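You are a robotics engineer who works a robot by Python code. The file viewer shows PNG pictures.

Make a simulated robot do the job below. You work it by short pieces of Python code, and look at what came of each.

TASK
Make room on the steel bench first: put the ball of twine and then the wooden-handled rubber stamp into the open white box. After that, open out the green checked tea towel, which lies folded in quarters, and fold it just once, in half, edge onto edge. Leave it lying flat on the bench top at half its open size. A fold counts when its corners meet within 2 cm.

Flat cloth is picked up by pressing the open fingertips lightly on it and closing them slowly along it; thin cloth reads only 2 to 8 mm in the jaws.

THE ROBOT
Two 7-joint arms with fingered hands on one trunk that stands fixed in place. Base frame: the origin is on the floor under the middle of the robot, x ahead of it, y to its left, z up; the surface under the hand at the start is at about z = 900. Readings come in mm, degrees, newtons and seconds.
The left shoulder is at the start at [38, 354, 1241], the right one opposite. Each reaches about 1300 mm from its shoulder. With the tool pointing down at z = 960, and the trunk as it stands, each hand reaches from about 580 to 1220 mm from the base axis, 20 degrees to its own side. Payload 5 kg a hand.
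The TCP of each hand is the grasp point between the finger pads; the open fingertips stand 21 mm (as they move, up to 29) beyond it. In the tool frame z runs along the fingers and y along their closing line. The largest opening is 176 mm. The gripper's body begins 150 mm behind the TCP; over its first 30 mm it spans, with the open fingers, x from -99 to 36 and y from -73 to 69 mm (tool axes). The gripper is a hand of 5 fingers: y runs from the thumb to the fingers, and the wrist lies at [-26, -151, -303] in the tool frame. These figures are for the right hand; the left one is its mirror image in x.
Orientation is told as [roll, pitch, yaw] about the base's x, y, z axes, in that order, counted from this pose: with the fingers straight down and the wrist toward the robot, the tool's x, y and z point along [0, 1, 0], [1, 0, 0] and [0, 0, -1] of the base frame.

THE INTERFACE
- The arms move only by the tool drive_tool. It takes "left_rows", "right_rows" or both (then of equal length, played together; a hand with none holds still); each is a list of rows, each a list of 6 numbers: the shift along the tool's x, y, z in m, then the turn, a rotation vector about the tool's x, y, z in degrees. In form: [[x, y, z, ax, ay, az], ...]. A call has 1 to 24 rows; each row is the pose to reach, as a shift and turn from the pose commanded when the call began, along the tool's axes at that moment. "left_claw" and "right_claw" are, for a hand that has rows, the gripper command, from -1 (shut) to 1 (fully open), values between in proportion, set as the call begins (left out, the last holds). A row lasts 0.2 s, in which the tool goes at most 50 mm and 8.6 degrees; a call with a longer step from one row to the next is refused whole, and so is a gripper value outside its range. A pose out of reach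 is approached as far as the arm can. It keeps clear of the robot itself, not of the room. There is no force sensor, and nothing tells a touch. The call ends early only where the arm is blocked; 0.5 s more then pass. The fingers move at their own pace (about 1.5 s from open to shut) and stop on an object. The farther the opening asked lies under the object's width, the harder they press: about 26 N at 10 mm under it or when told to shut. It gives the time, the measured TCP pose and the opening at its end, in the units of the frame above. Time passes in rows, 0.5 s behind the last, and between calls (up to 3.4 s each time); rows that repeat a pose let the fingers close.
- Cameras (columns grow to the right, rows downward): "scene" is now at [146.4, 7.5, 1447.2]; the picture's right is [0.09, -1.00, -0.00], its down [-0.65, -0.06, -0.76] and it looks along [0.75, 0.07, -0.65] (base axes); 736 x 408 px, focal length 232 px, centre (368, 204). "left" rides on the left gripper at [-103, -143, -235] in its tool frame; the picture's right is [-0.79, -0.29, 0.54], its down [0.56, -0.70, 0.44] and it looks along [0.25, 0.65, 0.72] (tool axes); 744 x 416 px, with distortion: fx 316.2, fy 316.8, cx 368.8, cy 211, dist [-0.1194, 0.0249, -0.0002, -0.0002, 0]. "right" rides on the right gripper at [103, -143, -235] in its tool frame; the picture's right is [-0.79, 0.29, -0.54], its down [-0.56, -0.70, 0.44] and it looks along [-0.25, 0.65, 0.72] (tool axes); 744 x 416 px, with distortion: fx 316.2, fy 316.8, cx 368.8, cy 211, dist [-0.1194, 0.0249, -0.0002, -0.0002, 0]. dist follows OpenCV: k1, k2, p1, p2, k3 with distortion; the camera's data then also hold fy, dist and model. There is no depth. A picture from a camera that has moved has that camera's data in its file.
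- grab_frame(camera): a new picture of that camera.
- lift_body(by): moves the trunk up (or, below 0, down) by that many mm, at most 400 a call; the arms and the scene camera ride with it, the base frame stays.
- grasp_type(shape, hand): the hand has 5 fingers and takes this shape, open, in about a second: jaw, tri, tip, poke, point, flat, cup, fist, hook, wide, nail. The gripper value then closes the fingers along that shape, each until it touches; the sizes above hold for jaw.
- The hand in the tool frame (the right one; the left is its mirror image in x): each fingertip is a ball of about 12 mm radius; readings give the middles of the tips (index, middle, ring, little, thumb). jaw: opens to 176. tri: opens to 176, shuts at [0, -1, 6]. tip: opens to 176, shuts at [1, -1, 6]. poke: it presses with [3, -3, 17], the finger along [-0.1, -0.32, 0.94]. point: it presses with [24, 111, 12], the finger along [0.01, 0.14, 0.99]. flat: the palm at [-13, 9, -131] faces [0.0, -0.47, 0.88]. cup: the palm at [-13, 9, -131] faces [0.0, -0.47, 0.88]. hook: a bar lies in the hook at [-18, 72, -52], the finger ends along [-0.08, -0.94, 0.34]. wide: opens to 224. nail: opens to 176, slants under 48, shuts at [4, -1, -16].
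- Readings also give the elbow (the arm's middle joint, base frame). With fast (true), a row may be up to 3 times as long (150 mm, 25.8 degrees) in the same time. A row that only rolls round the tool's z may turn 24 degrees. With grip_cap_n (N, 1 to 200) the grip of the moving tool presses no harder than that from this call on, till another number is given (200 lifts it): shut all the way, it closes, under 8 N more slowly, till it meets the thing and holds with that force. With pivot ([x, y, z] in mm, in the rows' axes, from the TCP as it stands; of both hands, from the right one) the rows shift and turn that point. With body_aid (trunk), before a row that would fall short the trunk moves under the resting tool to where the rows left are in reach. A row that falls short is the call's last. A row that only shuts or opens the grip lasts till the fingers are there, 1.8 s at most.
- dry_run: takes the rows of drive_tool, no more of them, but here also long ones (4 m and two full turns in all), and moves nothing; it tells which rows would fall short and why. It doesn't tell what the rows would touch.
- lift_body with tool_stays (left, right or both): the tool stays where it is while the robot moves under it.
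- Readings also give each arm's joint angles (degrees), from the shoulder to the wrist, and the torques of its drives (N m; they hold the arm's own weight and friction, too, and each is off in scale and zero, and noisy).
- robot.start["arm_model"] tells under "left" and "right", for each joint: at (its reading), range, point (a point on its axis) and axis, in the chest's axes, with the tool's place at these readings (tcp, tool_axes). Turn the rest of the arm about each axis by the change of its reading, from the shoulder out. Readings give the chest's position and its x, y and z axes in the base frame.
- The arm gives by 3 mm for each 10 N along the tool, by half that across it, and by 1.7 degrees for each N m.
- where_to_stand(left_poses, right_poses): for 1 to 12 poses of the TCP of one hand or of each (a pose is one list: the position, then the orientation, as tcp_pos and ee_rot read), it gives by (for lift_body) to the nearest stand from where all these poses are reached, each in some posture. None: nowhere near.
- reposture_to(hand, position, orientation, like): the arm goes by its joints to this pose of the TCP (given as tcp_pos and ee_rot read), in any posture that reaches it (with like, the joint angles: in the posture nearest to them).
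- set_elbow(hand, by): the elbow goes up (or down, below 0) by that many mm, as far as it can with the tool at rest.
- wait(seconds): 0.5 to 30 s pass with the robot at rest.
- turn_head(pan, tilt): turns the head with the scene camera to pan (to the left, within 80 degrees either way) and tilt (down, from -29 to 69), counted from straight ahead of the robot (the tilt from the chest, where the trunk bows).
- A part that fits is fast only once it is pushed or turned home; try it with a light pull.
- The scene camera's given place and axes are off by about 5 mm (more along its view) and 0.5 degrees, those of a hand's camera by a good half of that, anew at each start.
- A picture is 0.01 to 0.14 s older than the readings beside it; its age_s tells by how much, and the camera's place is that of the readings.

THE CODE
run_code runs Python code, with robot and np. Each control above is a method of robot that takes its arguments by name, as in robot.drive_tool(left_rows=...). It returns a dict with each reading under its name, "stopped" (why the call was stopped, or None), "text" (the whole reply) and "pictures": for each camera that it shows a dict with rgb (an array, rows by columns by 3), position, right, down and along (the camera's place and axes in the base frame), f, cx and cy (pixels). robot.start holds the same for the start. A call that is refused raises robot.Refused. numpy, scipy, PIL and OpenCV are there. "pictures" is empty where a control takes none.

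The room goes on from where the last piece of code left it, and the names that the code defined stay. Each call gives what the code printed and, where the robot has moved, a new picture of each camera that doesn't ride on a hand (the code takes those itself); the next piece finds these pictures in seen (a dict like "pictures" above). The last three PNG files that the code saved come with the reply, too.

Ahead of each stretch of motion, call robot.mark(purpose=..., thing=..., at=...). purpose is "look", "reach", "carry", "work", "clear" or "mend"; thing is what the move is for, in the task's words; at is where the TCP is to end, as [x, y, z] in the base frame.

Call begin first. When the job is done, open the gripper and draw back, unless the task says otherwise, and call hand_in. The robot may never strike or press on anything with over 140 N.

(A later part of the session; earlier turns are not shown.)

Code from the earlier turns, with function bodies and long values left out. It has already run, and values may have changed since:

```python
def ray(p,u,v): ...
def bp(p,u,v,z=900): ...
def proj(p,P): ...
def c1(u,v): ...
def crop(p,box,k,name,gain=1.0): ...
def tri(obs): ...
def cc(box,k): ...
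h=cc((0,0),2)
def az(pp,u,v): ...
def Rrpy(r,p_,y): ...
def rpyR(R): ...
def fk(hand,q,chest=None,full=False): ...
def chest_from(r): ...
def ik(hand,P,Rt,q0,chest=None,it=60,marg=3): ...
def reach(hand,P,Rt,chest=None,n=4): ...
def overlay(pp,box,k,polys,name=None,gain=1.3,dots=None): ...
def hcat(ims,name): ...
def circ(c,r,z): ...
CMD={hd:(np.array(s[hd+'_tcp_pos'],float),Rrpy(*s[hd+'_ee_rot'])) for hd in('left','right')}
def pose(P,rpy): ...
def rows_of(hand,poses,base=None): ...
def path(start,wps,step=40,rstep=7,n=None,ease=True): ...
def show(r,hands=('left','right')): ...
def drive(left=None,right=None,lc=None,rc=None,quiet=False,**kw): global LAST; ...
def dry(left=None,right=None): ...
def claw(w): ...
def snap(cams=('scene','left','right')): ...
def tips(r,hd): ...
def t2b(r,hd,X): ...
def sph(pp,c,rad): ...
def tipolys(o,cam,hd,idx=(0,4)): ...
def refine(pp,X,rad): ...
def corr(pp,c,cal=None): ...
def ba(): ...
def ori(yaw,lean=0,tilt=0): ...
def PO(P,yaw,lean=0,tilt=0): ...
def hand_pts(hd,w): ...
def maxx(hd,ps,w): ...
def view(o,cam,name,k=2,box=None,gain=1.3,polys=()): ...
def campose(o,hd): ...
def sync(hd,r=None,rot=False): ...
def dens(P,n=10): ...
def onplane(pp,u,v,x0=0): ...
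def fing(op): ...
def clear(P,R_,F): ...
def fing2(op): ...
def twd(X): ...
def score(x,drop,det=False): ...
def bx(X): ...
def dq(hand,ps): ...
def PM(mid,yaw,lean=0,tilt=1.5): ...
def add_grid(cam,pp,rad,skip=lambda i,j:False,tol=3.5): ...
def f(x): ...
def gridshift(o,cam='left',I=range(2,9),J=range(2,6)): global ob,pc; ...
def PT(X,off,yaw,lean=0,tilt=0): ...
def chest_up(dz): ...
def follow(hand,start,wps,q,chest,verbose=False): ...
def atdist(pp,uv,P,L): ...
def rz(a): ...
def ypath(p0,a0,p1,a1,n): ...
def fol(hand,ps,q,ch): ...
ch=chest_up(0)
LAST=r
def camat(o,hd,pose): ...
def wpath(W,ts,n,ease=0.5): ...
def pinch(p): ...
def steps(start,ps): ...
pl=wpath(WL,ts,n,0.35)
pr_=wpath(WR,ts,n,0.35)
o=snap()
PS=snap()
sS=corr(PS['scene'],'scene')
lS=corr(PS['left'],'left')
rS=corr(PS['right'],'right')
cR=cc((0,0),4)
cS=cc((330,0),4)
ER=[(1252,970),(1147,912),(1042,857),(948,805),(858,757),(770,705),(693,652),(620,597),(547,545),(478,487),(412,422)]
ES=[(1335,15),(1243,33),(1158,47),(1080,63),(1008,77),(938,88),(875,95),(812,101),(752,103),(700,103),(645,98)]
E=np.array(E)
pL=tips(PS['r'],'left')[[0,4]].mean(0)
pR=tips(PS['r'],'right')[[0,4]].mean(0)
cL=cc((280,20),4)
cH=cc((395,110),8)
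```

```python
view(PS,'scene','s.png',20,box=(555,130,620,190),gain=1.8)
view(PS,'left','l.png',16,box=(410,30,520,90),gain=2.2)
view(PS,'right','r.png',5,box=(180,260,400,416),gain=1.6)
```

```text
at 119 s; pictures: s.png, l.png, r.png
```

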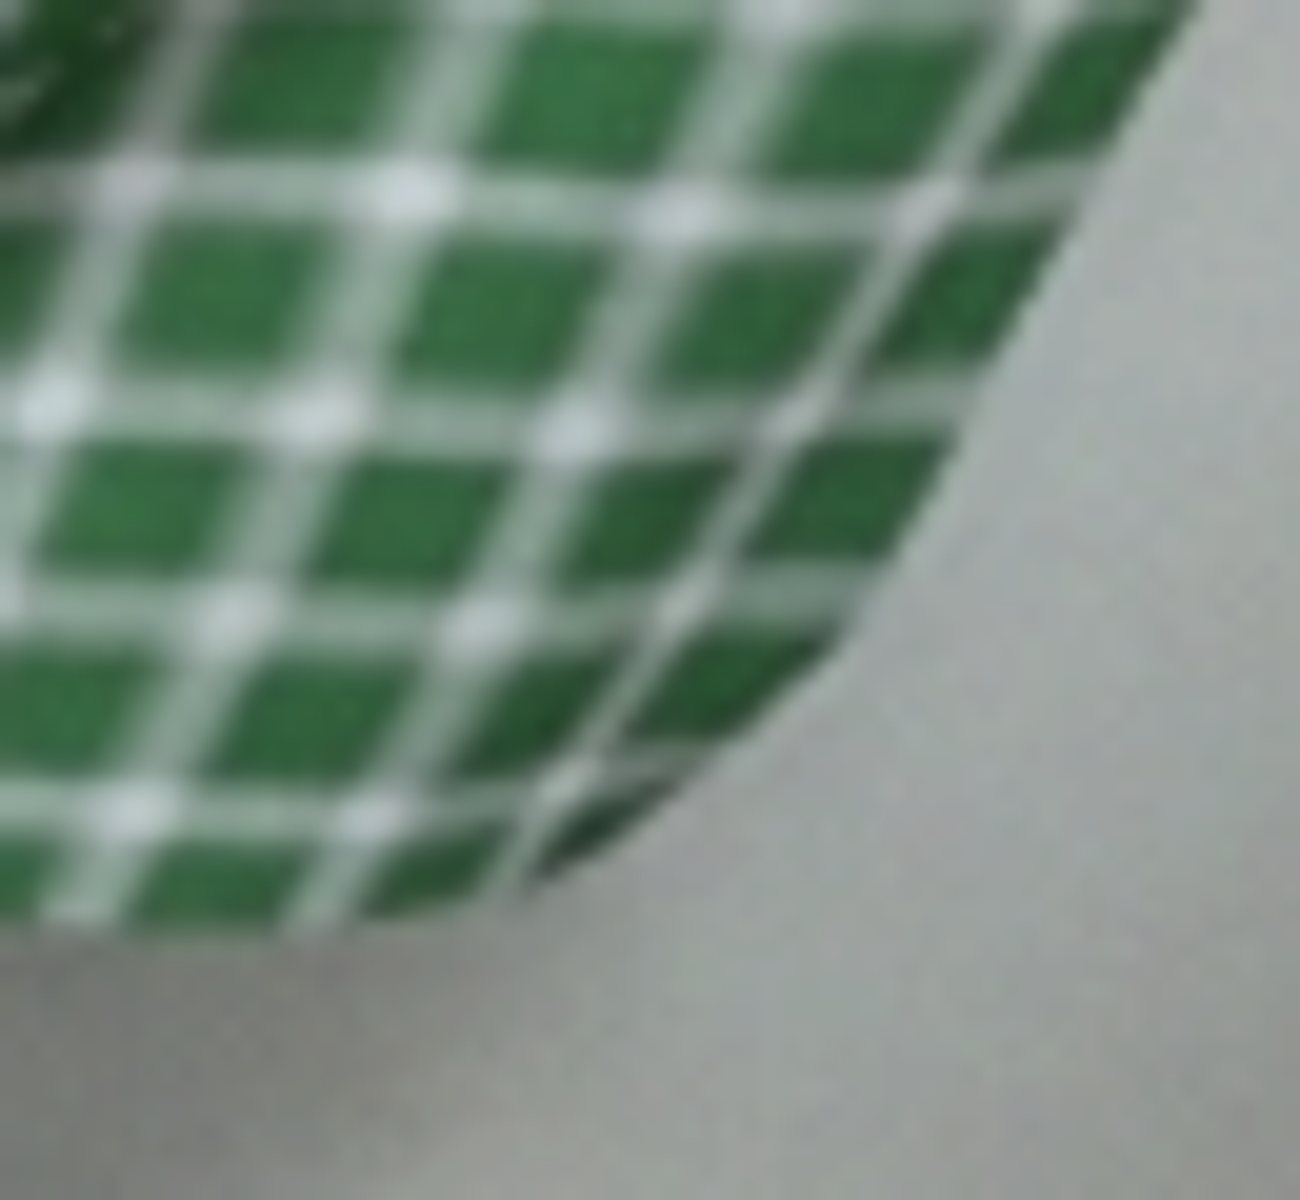

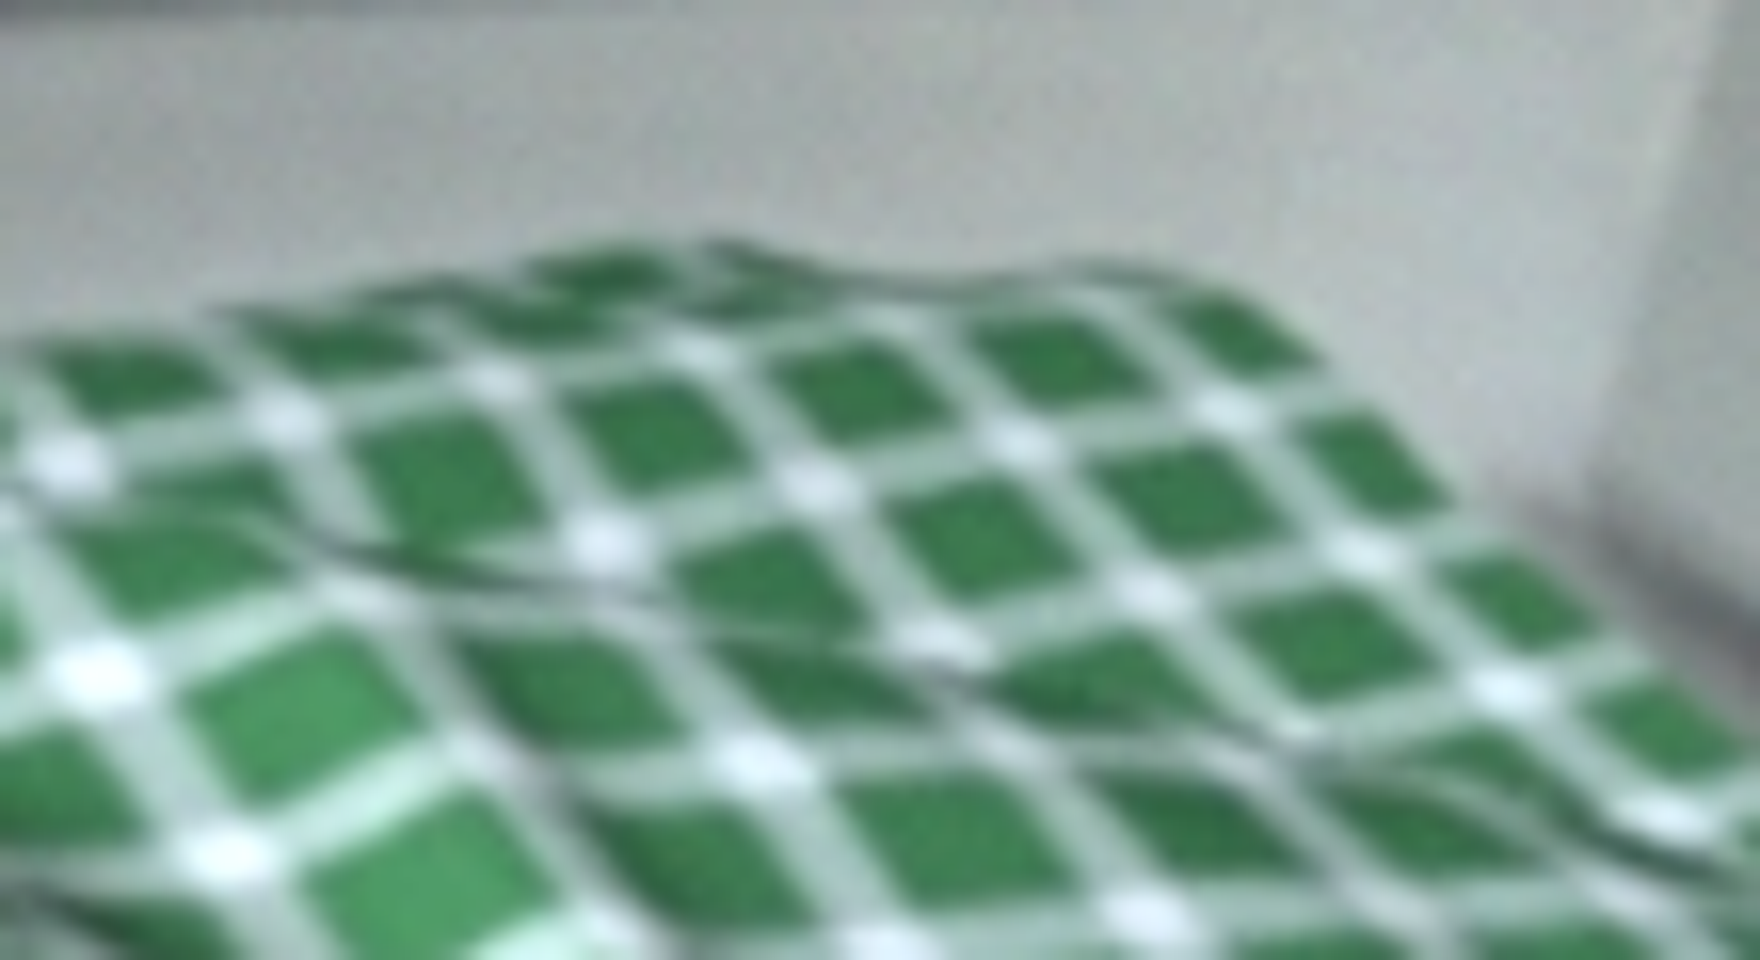

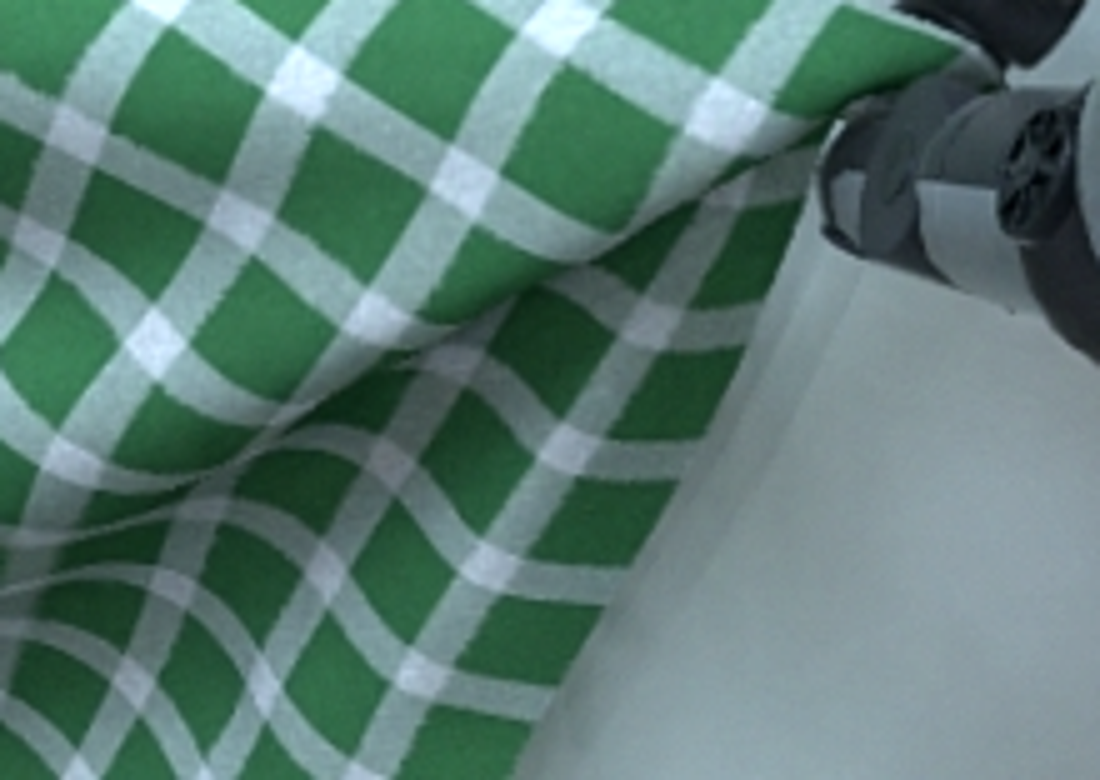

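```python
print('bench far-right',bp(sS,*cS(918,776),900),'near-right',bp(sS,677.5,338.5,900),'box R bottom',bp(sS,*cS(225,1033),900),'top',bp(sS,*cS(231,943),996))
sync('left');sync('right')
l0=list(pinch(CMD['left']))+[-90,55,0];r0=list(pinch(CMD['right']))+[15,5,38]
XZ=[(862,1385),(860,1348),(832,1322),(760,1255),(600,1100),(485,990),(415,938)]
yR=[-622,-624,-634,-650,-654,-654,-654]
aL=[(-90,55,0),(-90,55,0),(-90,55,0),(-88,53,0),(-82,46,0),(-76,38,0),(-72,33,0)]
aR=[(15,5,38),(15,5,38),(15,5,38),(16,5,38),(18,5,38),(20,5,38),(22,5,38)]
WL=[l0]+[[x,y+549,z,*a_] for (x,z),y,a_ in zip(XZ,yR,aL)]
WR=[r0]+[[x,y,z,*a_] for (x,z),y,a_ in zip(XZ,yR,aR)]
d=np.r_[0,np.cumsum(np.linalg.norm(np.diff(np.array(WR)[:,:3],axis=0),axis=1)*np.array([1,1.2,1.5,1.2,1,1,1.1]))]
pl=wpath(WL,d,24,0.15);pr_=wpath(WR,d,24,0.15)
print(steps(CMD['left'],pl),steps(CMD['right'],pr_))
print([round(np.linalg.norm(pinch(a)-pinch(b))) for a,b in zip(pl,pr_)])
print([pinch(p).round().tolist() for p in pr_])
print(maxx('left',pl,0),maxx('right',pr_,0))
print(robot.dry_run(left_rows=rows_of('left',pl),right_rows=rows_of('right',pr_))['text'][:900])
print(fol('left',pl,np.array(LAST['left_joints'] if 'left_joints' in LAST else LAST['left_joint_angles']),ch))
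print([k for k in LAST])
```

```text
bench far-right [ 908.9 -661.9  900. ] near-right [ 393.  -640.6  900. ] box R bottom [553.6  -4.8 900. ] top [553.7  -4.4 996. ]
(np.float64(35.4), np.float64(2.1)) (np.float64(35.6), np.float64(0.7))
[542, 548, 549, 549, 549, 549, 549, 549, 549, 549, 549, 549, 549, 549, 549, 549, 549, 549, 549, 549, 549, 549, 549, 549]
[[855.0, -621.0, 1424.0], [861.0, -622.0, 1396.0], [862.0, -623.0, 1369.0], [859.0, -624.0, 1346.0], [846.0, -630.0, 1332.0], [827.0, -635.0, 1318.0], [809.0, -641.0, 1300.0], [788.0, -646.0, 1282.0], [767.0, -649.0, 1261.0], [744.0, -651.0, 1240.0], [720.0, -652.0, 1217.0], [696.0, -653.0, 1193.0], [670.0, -653.0, 1168.0], [645.0, -654.0, 1144.0], [620.0, -654.0, 1119.0], [595.0, -654.0, 1095.0], [571.0, -654.0, 1071.0], [547.0, -654.0, 1048.0], [524.0, -654.0, 1025.0], [501.0, -654.0, 1004.0], [478.0, -654.0, 985.0], [457.0, -654.0, 967.0], [435.0, -654.0, 952.0], [415.0, -654.0, 938.0]]
864.7526755463062 892.489918373303
every row is in reach
left fingertips at the last pose, as now bent (base frame): [[417.0, -115.0, 935.0], [369.0, -115.0, 1037.0], [384.0, -106.0, 1063.0], [396.0, -100.0, 1082.0], [411.0, -92.0, 938.0]]
right fingertips at the last pose, as now bent (base frame): [[423.0, -645.0, 942.0], [362.0, -700.0, 1020.0], [365.0, -731.0, 1025.0], [369.0, -753.0, 1029.0], [407.0, -655.0, 929.0]]
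Traceback (most recent call last):
  File "code94", line 17, in <module>
    print(fol('left',pl,np.array(LAST['left_joints'] if 'left_joints' in LAST else LAST['left_joint_angles']),ch))
                                                                                   ~~~~^^^^^^^^^^^^^^^^^^^^^
KeyError: 'left_joint_angles'
at 119 s; pictures: scene
```

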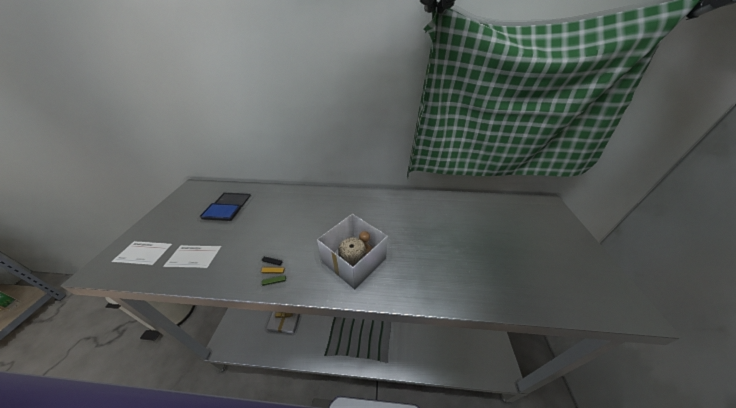

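```python
XZ=[(858,1385),(857,1348),(830,1322),(760,1255),(600,1100),(485,990),(415,938)]
yR=[-603,-602,-620,-648,-654,-654,-654]
aR=[(11,5,38),(11,5,38),(12,5,38),(14,5,38),(18,5,38),(20,5,38),(22,5,38)]
WL=[l0]+[[x,y+549,z,*a_] for (x,z),y,a_ in zip(XZ,yR,aL)]
WR=[r0]+[[x,y,z,*a_] for (x,z),y,a_ in zip(XZ,yR,aR)]
d=np.r_[0,np.cumsum(np.linalg.norm(np.diff(np.array(WR)[:,:3],axis=0),axis=1)*np.array([1,1.2,1.5,1.2,1,1,1.1]))]
pl=wpath(WL,d,27,0.15);pr_=wpath(WR,d,27,0.15)
print([pinch(p).round().tolist() for p in pr_[:13]],maxx('right',pr_,0))
robot.mark(purpose='work',thing='tea towel, lay it open on the bench',at=[float(x) for x in pr_[-1][0].round()])
r=drive(left=pl[:12],right=pr_[:12])
o=snap()
view(o,'scene','s.png',4,box=(330,0,700,330),gain=1.4)
view(o,'right','r.png',2,gain=1.5)
view(o,'left','l.png',2,gain=1.5)
```

```text
[[852.0, -612.0, 1427.0], [857.0, -605.0, 1403.0], [858.0, -603.0, 1379.0], [857.0, -602.0, 1355.0], [853.0, -605.0, 1339.0], [839.0, -615.0, 1329.0], [823.0, -624.0, 1316.0], [807.0, -632.0, 1300.0], [790.0, -640.0, 1284.0], [771.0, -646.0, 1266.0], [752.0, -649.0, 1247.0], [731.0, -650.0, 1227.0], [709.0, -651.0, 1206.0]] 883.5095662586189
t 123.1 stopped None
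  left [725.9, -99.2, 1230.0] [51.8, 0.4, -87.5] err [-0.4  2.6 -1. ] w 0.0 q [127.4, 20.7, -99.2, 115.2, 60.4, -49.4, 11.3] elbow [441.9, 495.6, 1501.9]
    tips [[-1.9, 10.6, 8.8], [14.2, -3.8, -101.8], [44.2, -8.1, -113.7], [65.6, -9.4, -123.3], [0.6, -13.6, 5.9]]
  right [728.6, -650.9, 1233.4] [5.3, -38.1, 14.6] err [0.6 0.6 1. ] w 0.2 q [75.2, 100.9, -57.5, 112.7, 110.5, -26.0, -7.8] elbow [-18.4, -848.5, 1281.9]
    tips [[2.7, 7.4, 8.5], [-14.8, -3.7, -102.9], [-43.5, -7.4, -115.7], [-65.2, -8.4, -123.2], [0.4, -14.7, 5.6]]
at 124 s; pictures: scene, s.png, r.png, l.png
```

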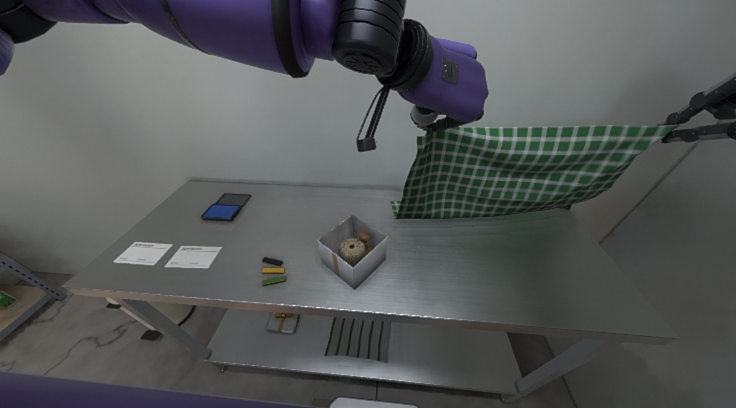

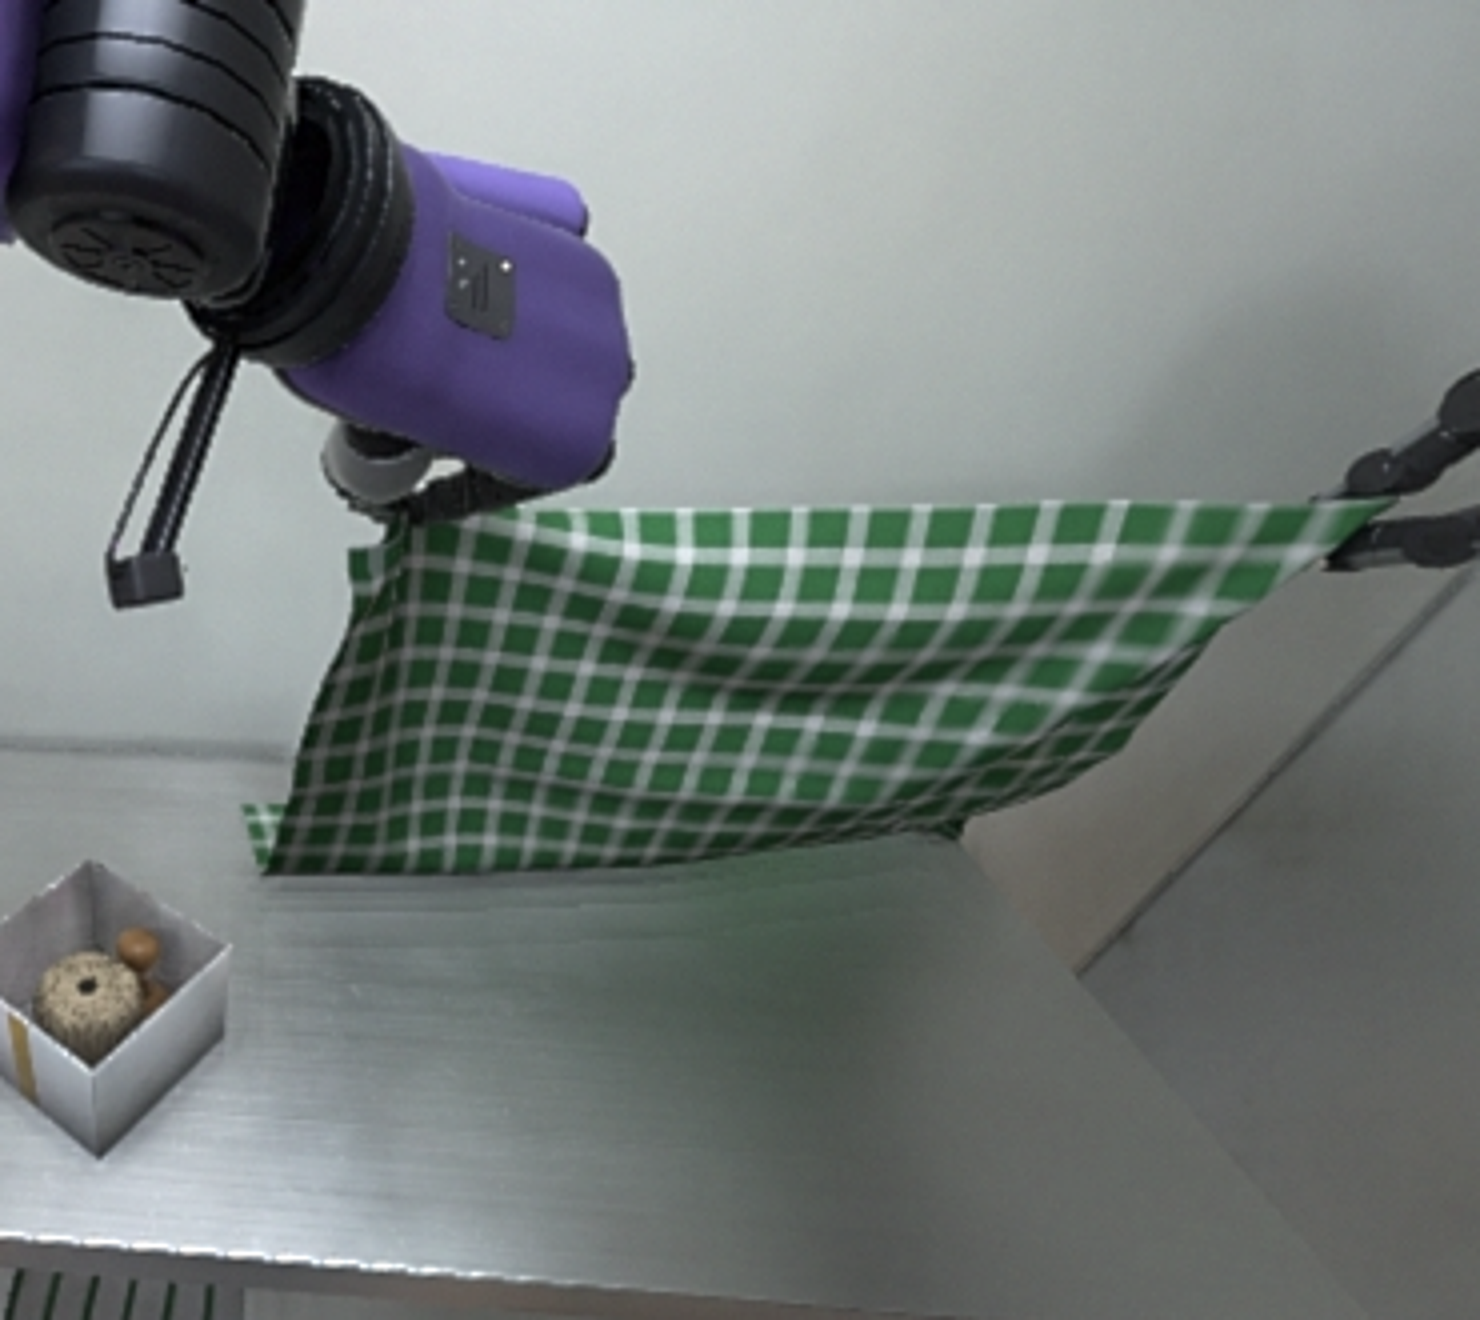

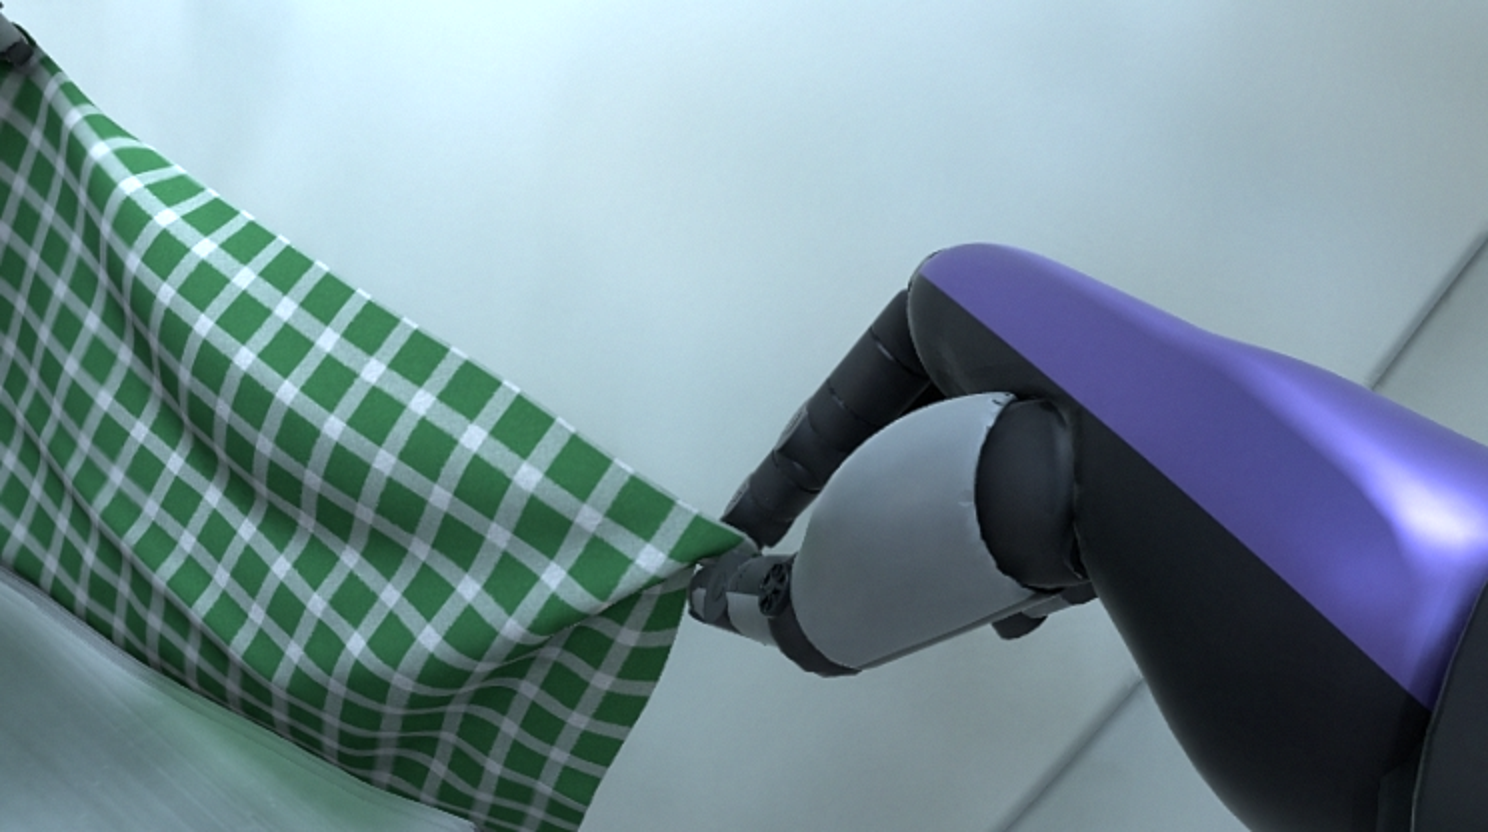

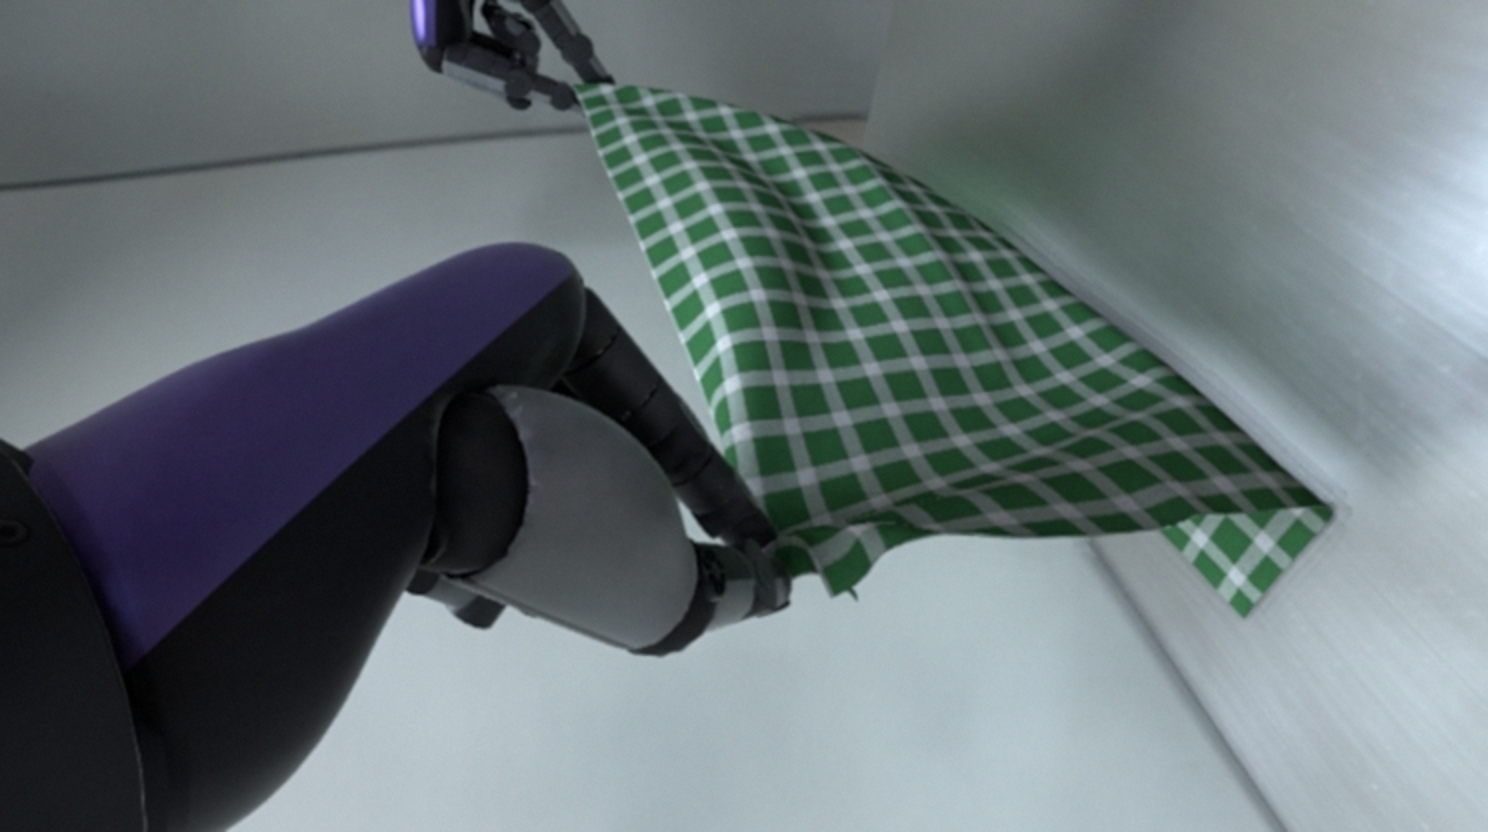

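```python
P1=o;s1=corr(o['scene'],'scene');l1=corr(o['left'],'left');r1=corr(o['right'],'right')
print('Q3',bp(s1,*cS(243,805),902),bp(l1,*h(1245,617),902),'left edge',bp(s1,*cS(263,873),905),bp(l1,*h(1333,510),905))
print('touch line',[bp(s1,*cS(*uv),903).round().tolist() for uv in [(450,876),(650,868),(800,847),(900,835),(960,843)]])
view(o,'scene','s.png',16,box=(520,170,620,230),gain=2.2)
view(o,'right','r.png',6,box=(120,320,360,416),gain=2.2)
```

```text
Q3 [814.9 -14.7 902. ] [814.1 -13.3 902. ] left edge [721.  -32.7 905. ] [715.  -32.5 905. ]
touch line [[732.0, -192.0, 903.0], [756.0, -365.0, 903.0], [794.0, -505.0, 903.0], [818.0, -601.0, 903.0], [811.0, -648.0, 903.0]]
at 124 s; pictures: s.png, r.png
```

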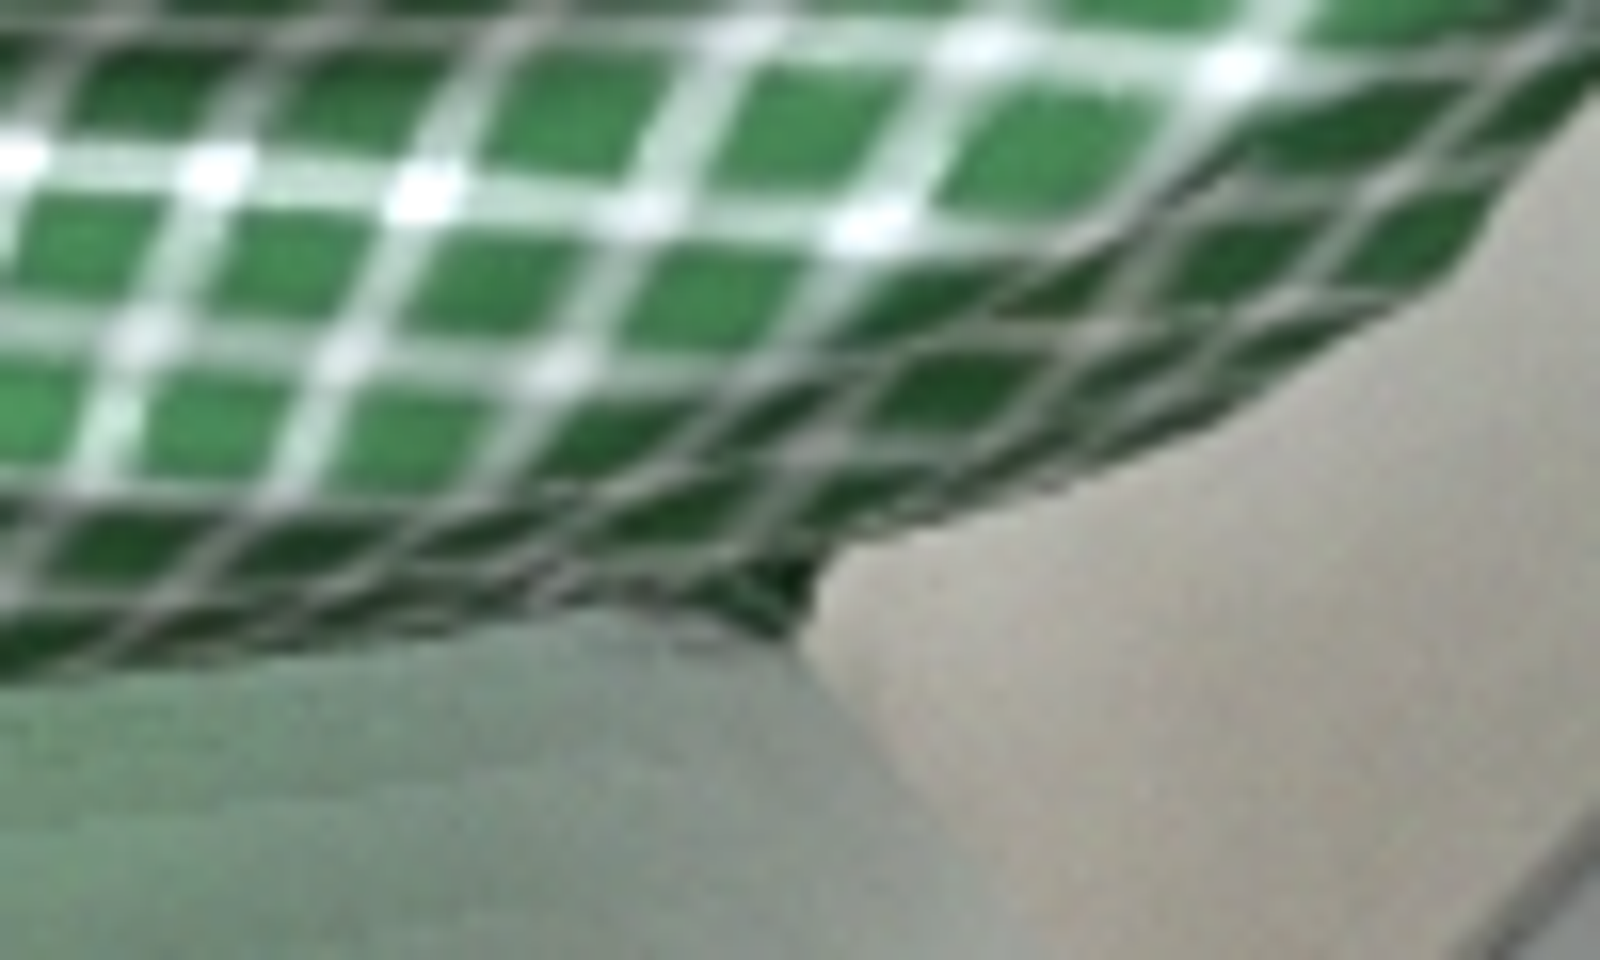

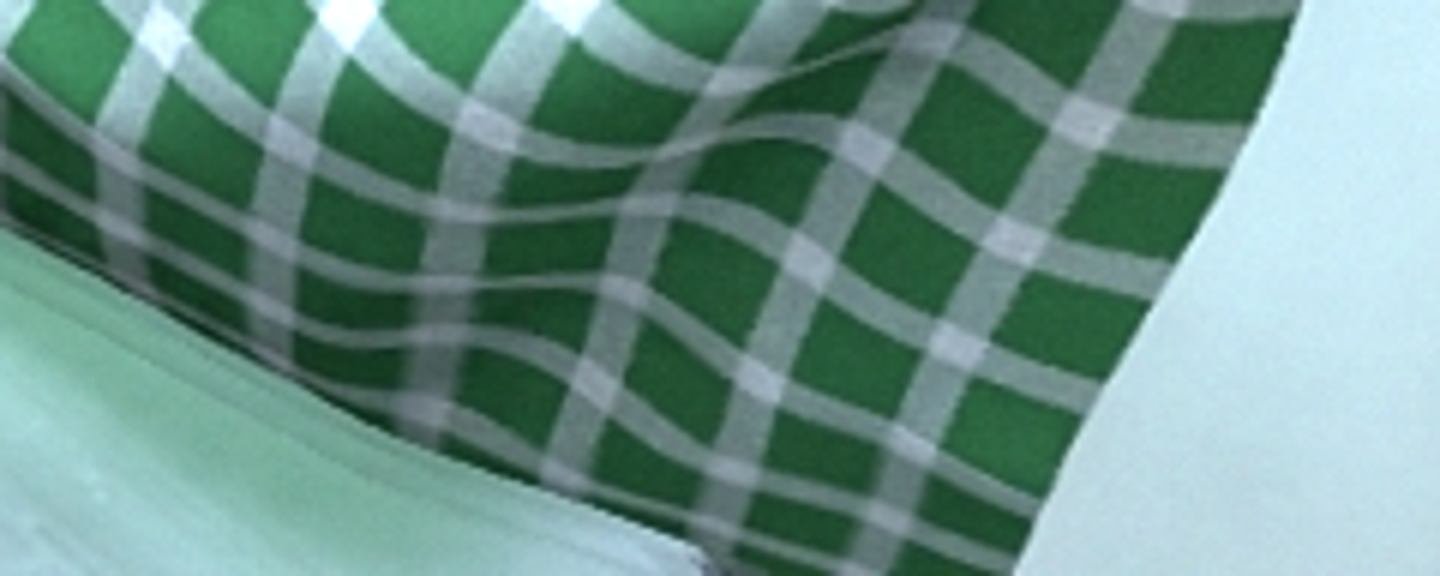

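```python
a=cc((120,320),6);b=cc((520,170),16)
RR=[(1160,0),(1090,120),(1015,243),(957,345),(912,443),(888,520),(930,35),(865,148),(808,262),(762,380),(730,470),(720,525)]
SS=[(1510,55),(1390,185),(1290,305),(1195,370),(1090,440),(1230,190),(1115,325),(1010,430),(975,462),(820,452),(760,550)]
for u in RR:
    out=[]
    for v in SS:
        X,e=tri([(r1,*a(*u)),(s1,*b(*v))])
        if e[0]<3 and 700<X[0]<900: out.append((v,X.round().tolist(),e[0]))
    print(u,out)
print(r1['position'],bp(r1,*a(700,545),900))
ed=np.array([[x,-650,900.] for x in range(400,901,50)])
view(o,'right','r.png',4,box=(100,240,400,416),gain=2,polys=[(ed,'red')])
view(o,'scene','s.png',8,box=(500,120,690,230),gain=2,polys=[(ed,'red')])
```

```text
(1160, 0) []
(1090, 120) []
(1015, 243) [((1510, 55), [754.0, -633.0, 1095.0], 0.0)]
(957, 345) [((1390, 185), [758.0, -635.0, 1065.0], 0.2), ((1230, 190), [782.0, -635.0, 1045.0], 1.2)]
(912, 443) [((1290, 305), [762.0, -639.0, 1035.0], 0.5), ((1115, 325), [789.0, -639.0, 1009.0], 0.1)]
(888, 520) [((1195, 370), [771.0, -643.0, 1010.0], 2.1), ((1010, 430), [800.0, -644.0, 976.0], 0.8), ((820, 452), [835.0, -645.0, 941.0], 0.1)]
(930, 35) []
(865, 148) [((1510, 55), [727.0, -604.0, 1112.0], 1.4)]
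(808, 262) [((1390, 185), [731.0, -606.0, 1083.0], 1.2), ((1230, 190), [752.0, -604.0, 1066.0], 0.2)]
(762, 380) [((1290, 305), [735.0, -610.0, 1053.0], 0.2), ((1115, 325), [758.0, -608.0, 1031.0], 0.3)]
(730, 470) [((1090, 440), [754.0, -613.0, 1009.0], 1.7), ((1010, 430), [766.0, -611.0, 999.0], 0.5), ((975, 462), [770.0, -611.0, 991.0], 2.0), ((820, 452), [795.0, -609.0, 969.0], 1.5)]
(720, 525) [((760, 550), [802.0, -614.0, 941.0], 2.0)]
[ 456.6 -637.8 1333.6] [ 832.4 -609.8  900. ]
at 124 s; pictures: r.png, s.png
```

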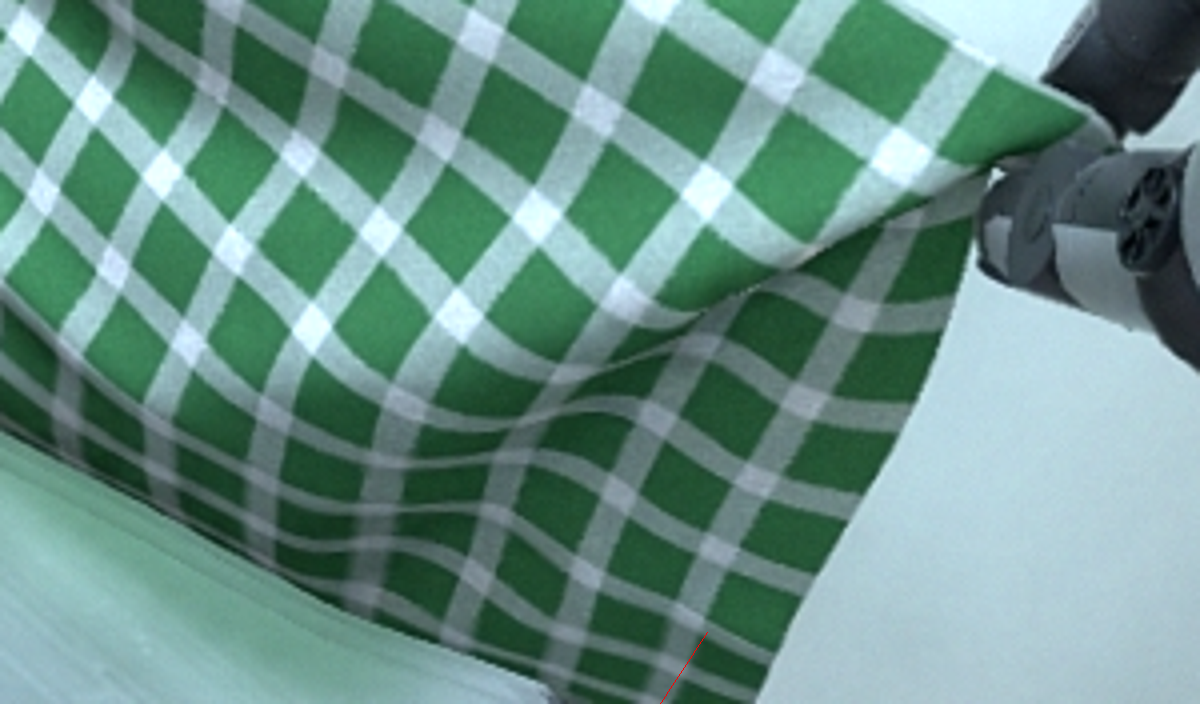

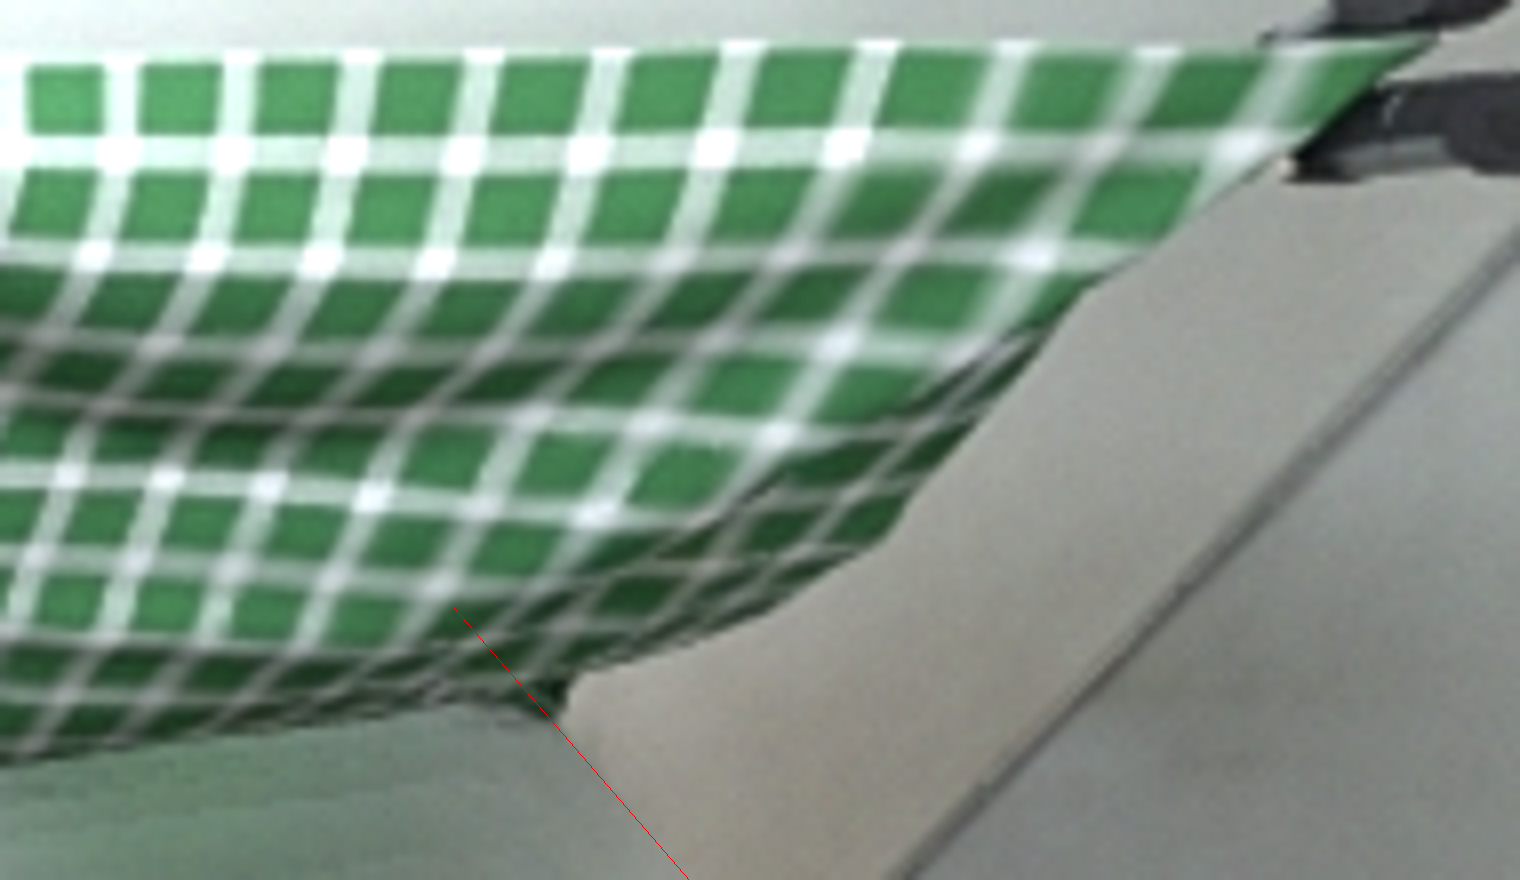

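```python
l0=list(pinch(CMD['left']))+[-87.5,52,0];r0=list(pinch(CMD['right']))+[14.5,5,38]
pl=wpath([l0,[690,-84,1195,-86,50,0]],[0,1],5,0.5);pr_=wpath([r0,[648,-630,1218,16,5,38]],[0,1],5,0.5)
print([round(np.linalg.norm(pinch(a)-pinch(b))) for a,b in zip(pl,pr_)])
r=drive(left=pl,right=pr_)
o=snap()
view(o,'scene','s.png',5,box=(380,90,720,260),gain=1.7)
view(o,'right','r.png',3,box=(0,100,450,416),gain=1.7)
view(o,'left','l.png',2,gain=1.5)
```

```text
[549, 548, 548, 548, 548]
t 125.8 stopped None
  left [684.6, -84.7, 1198.2] [49.9, 0.2, -86.1] err [-0.7  0.1 -0.8] w 0.0 q [126.3, 22.0, -98.5, 121.5, 57.8, -53.5, 17.4] elbow [443.4, 507.2, 1493.2]
    tips [[-1.9, 10.6, 8.8], [14.2, -3.8, -101.8], [44.2, -8.1, -113.7], [65.6, -9.4, -123.3], [0.6, -13.6, 5.9]]
  right [644.6, -629.2, 1225.5] [5.5, -38.5, 15.9] err [-0.3  2.3  2.3] w 0.2 q [79.5, 111.0, -63.3, 122.0, 119.4, -23.0, -14.3] elbow [-103.5, -830.2, 1294.4]
    tips [[2.7, 7.4, 8.5], [-14.8, -3.7, -102.9], [-43.5, -7.4, -115.7], [-65.2, -8.4, -123.2], [0.2, -15.8, 6.0]]
at 126 s; pictures: scene, s.png, r.png, l.png
```

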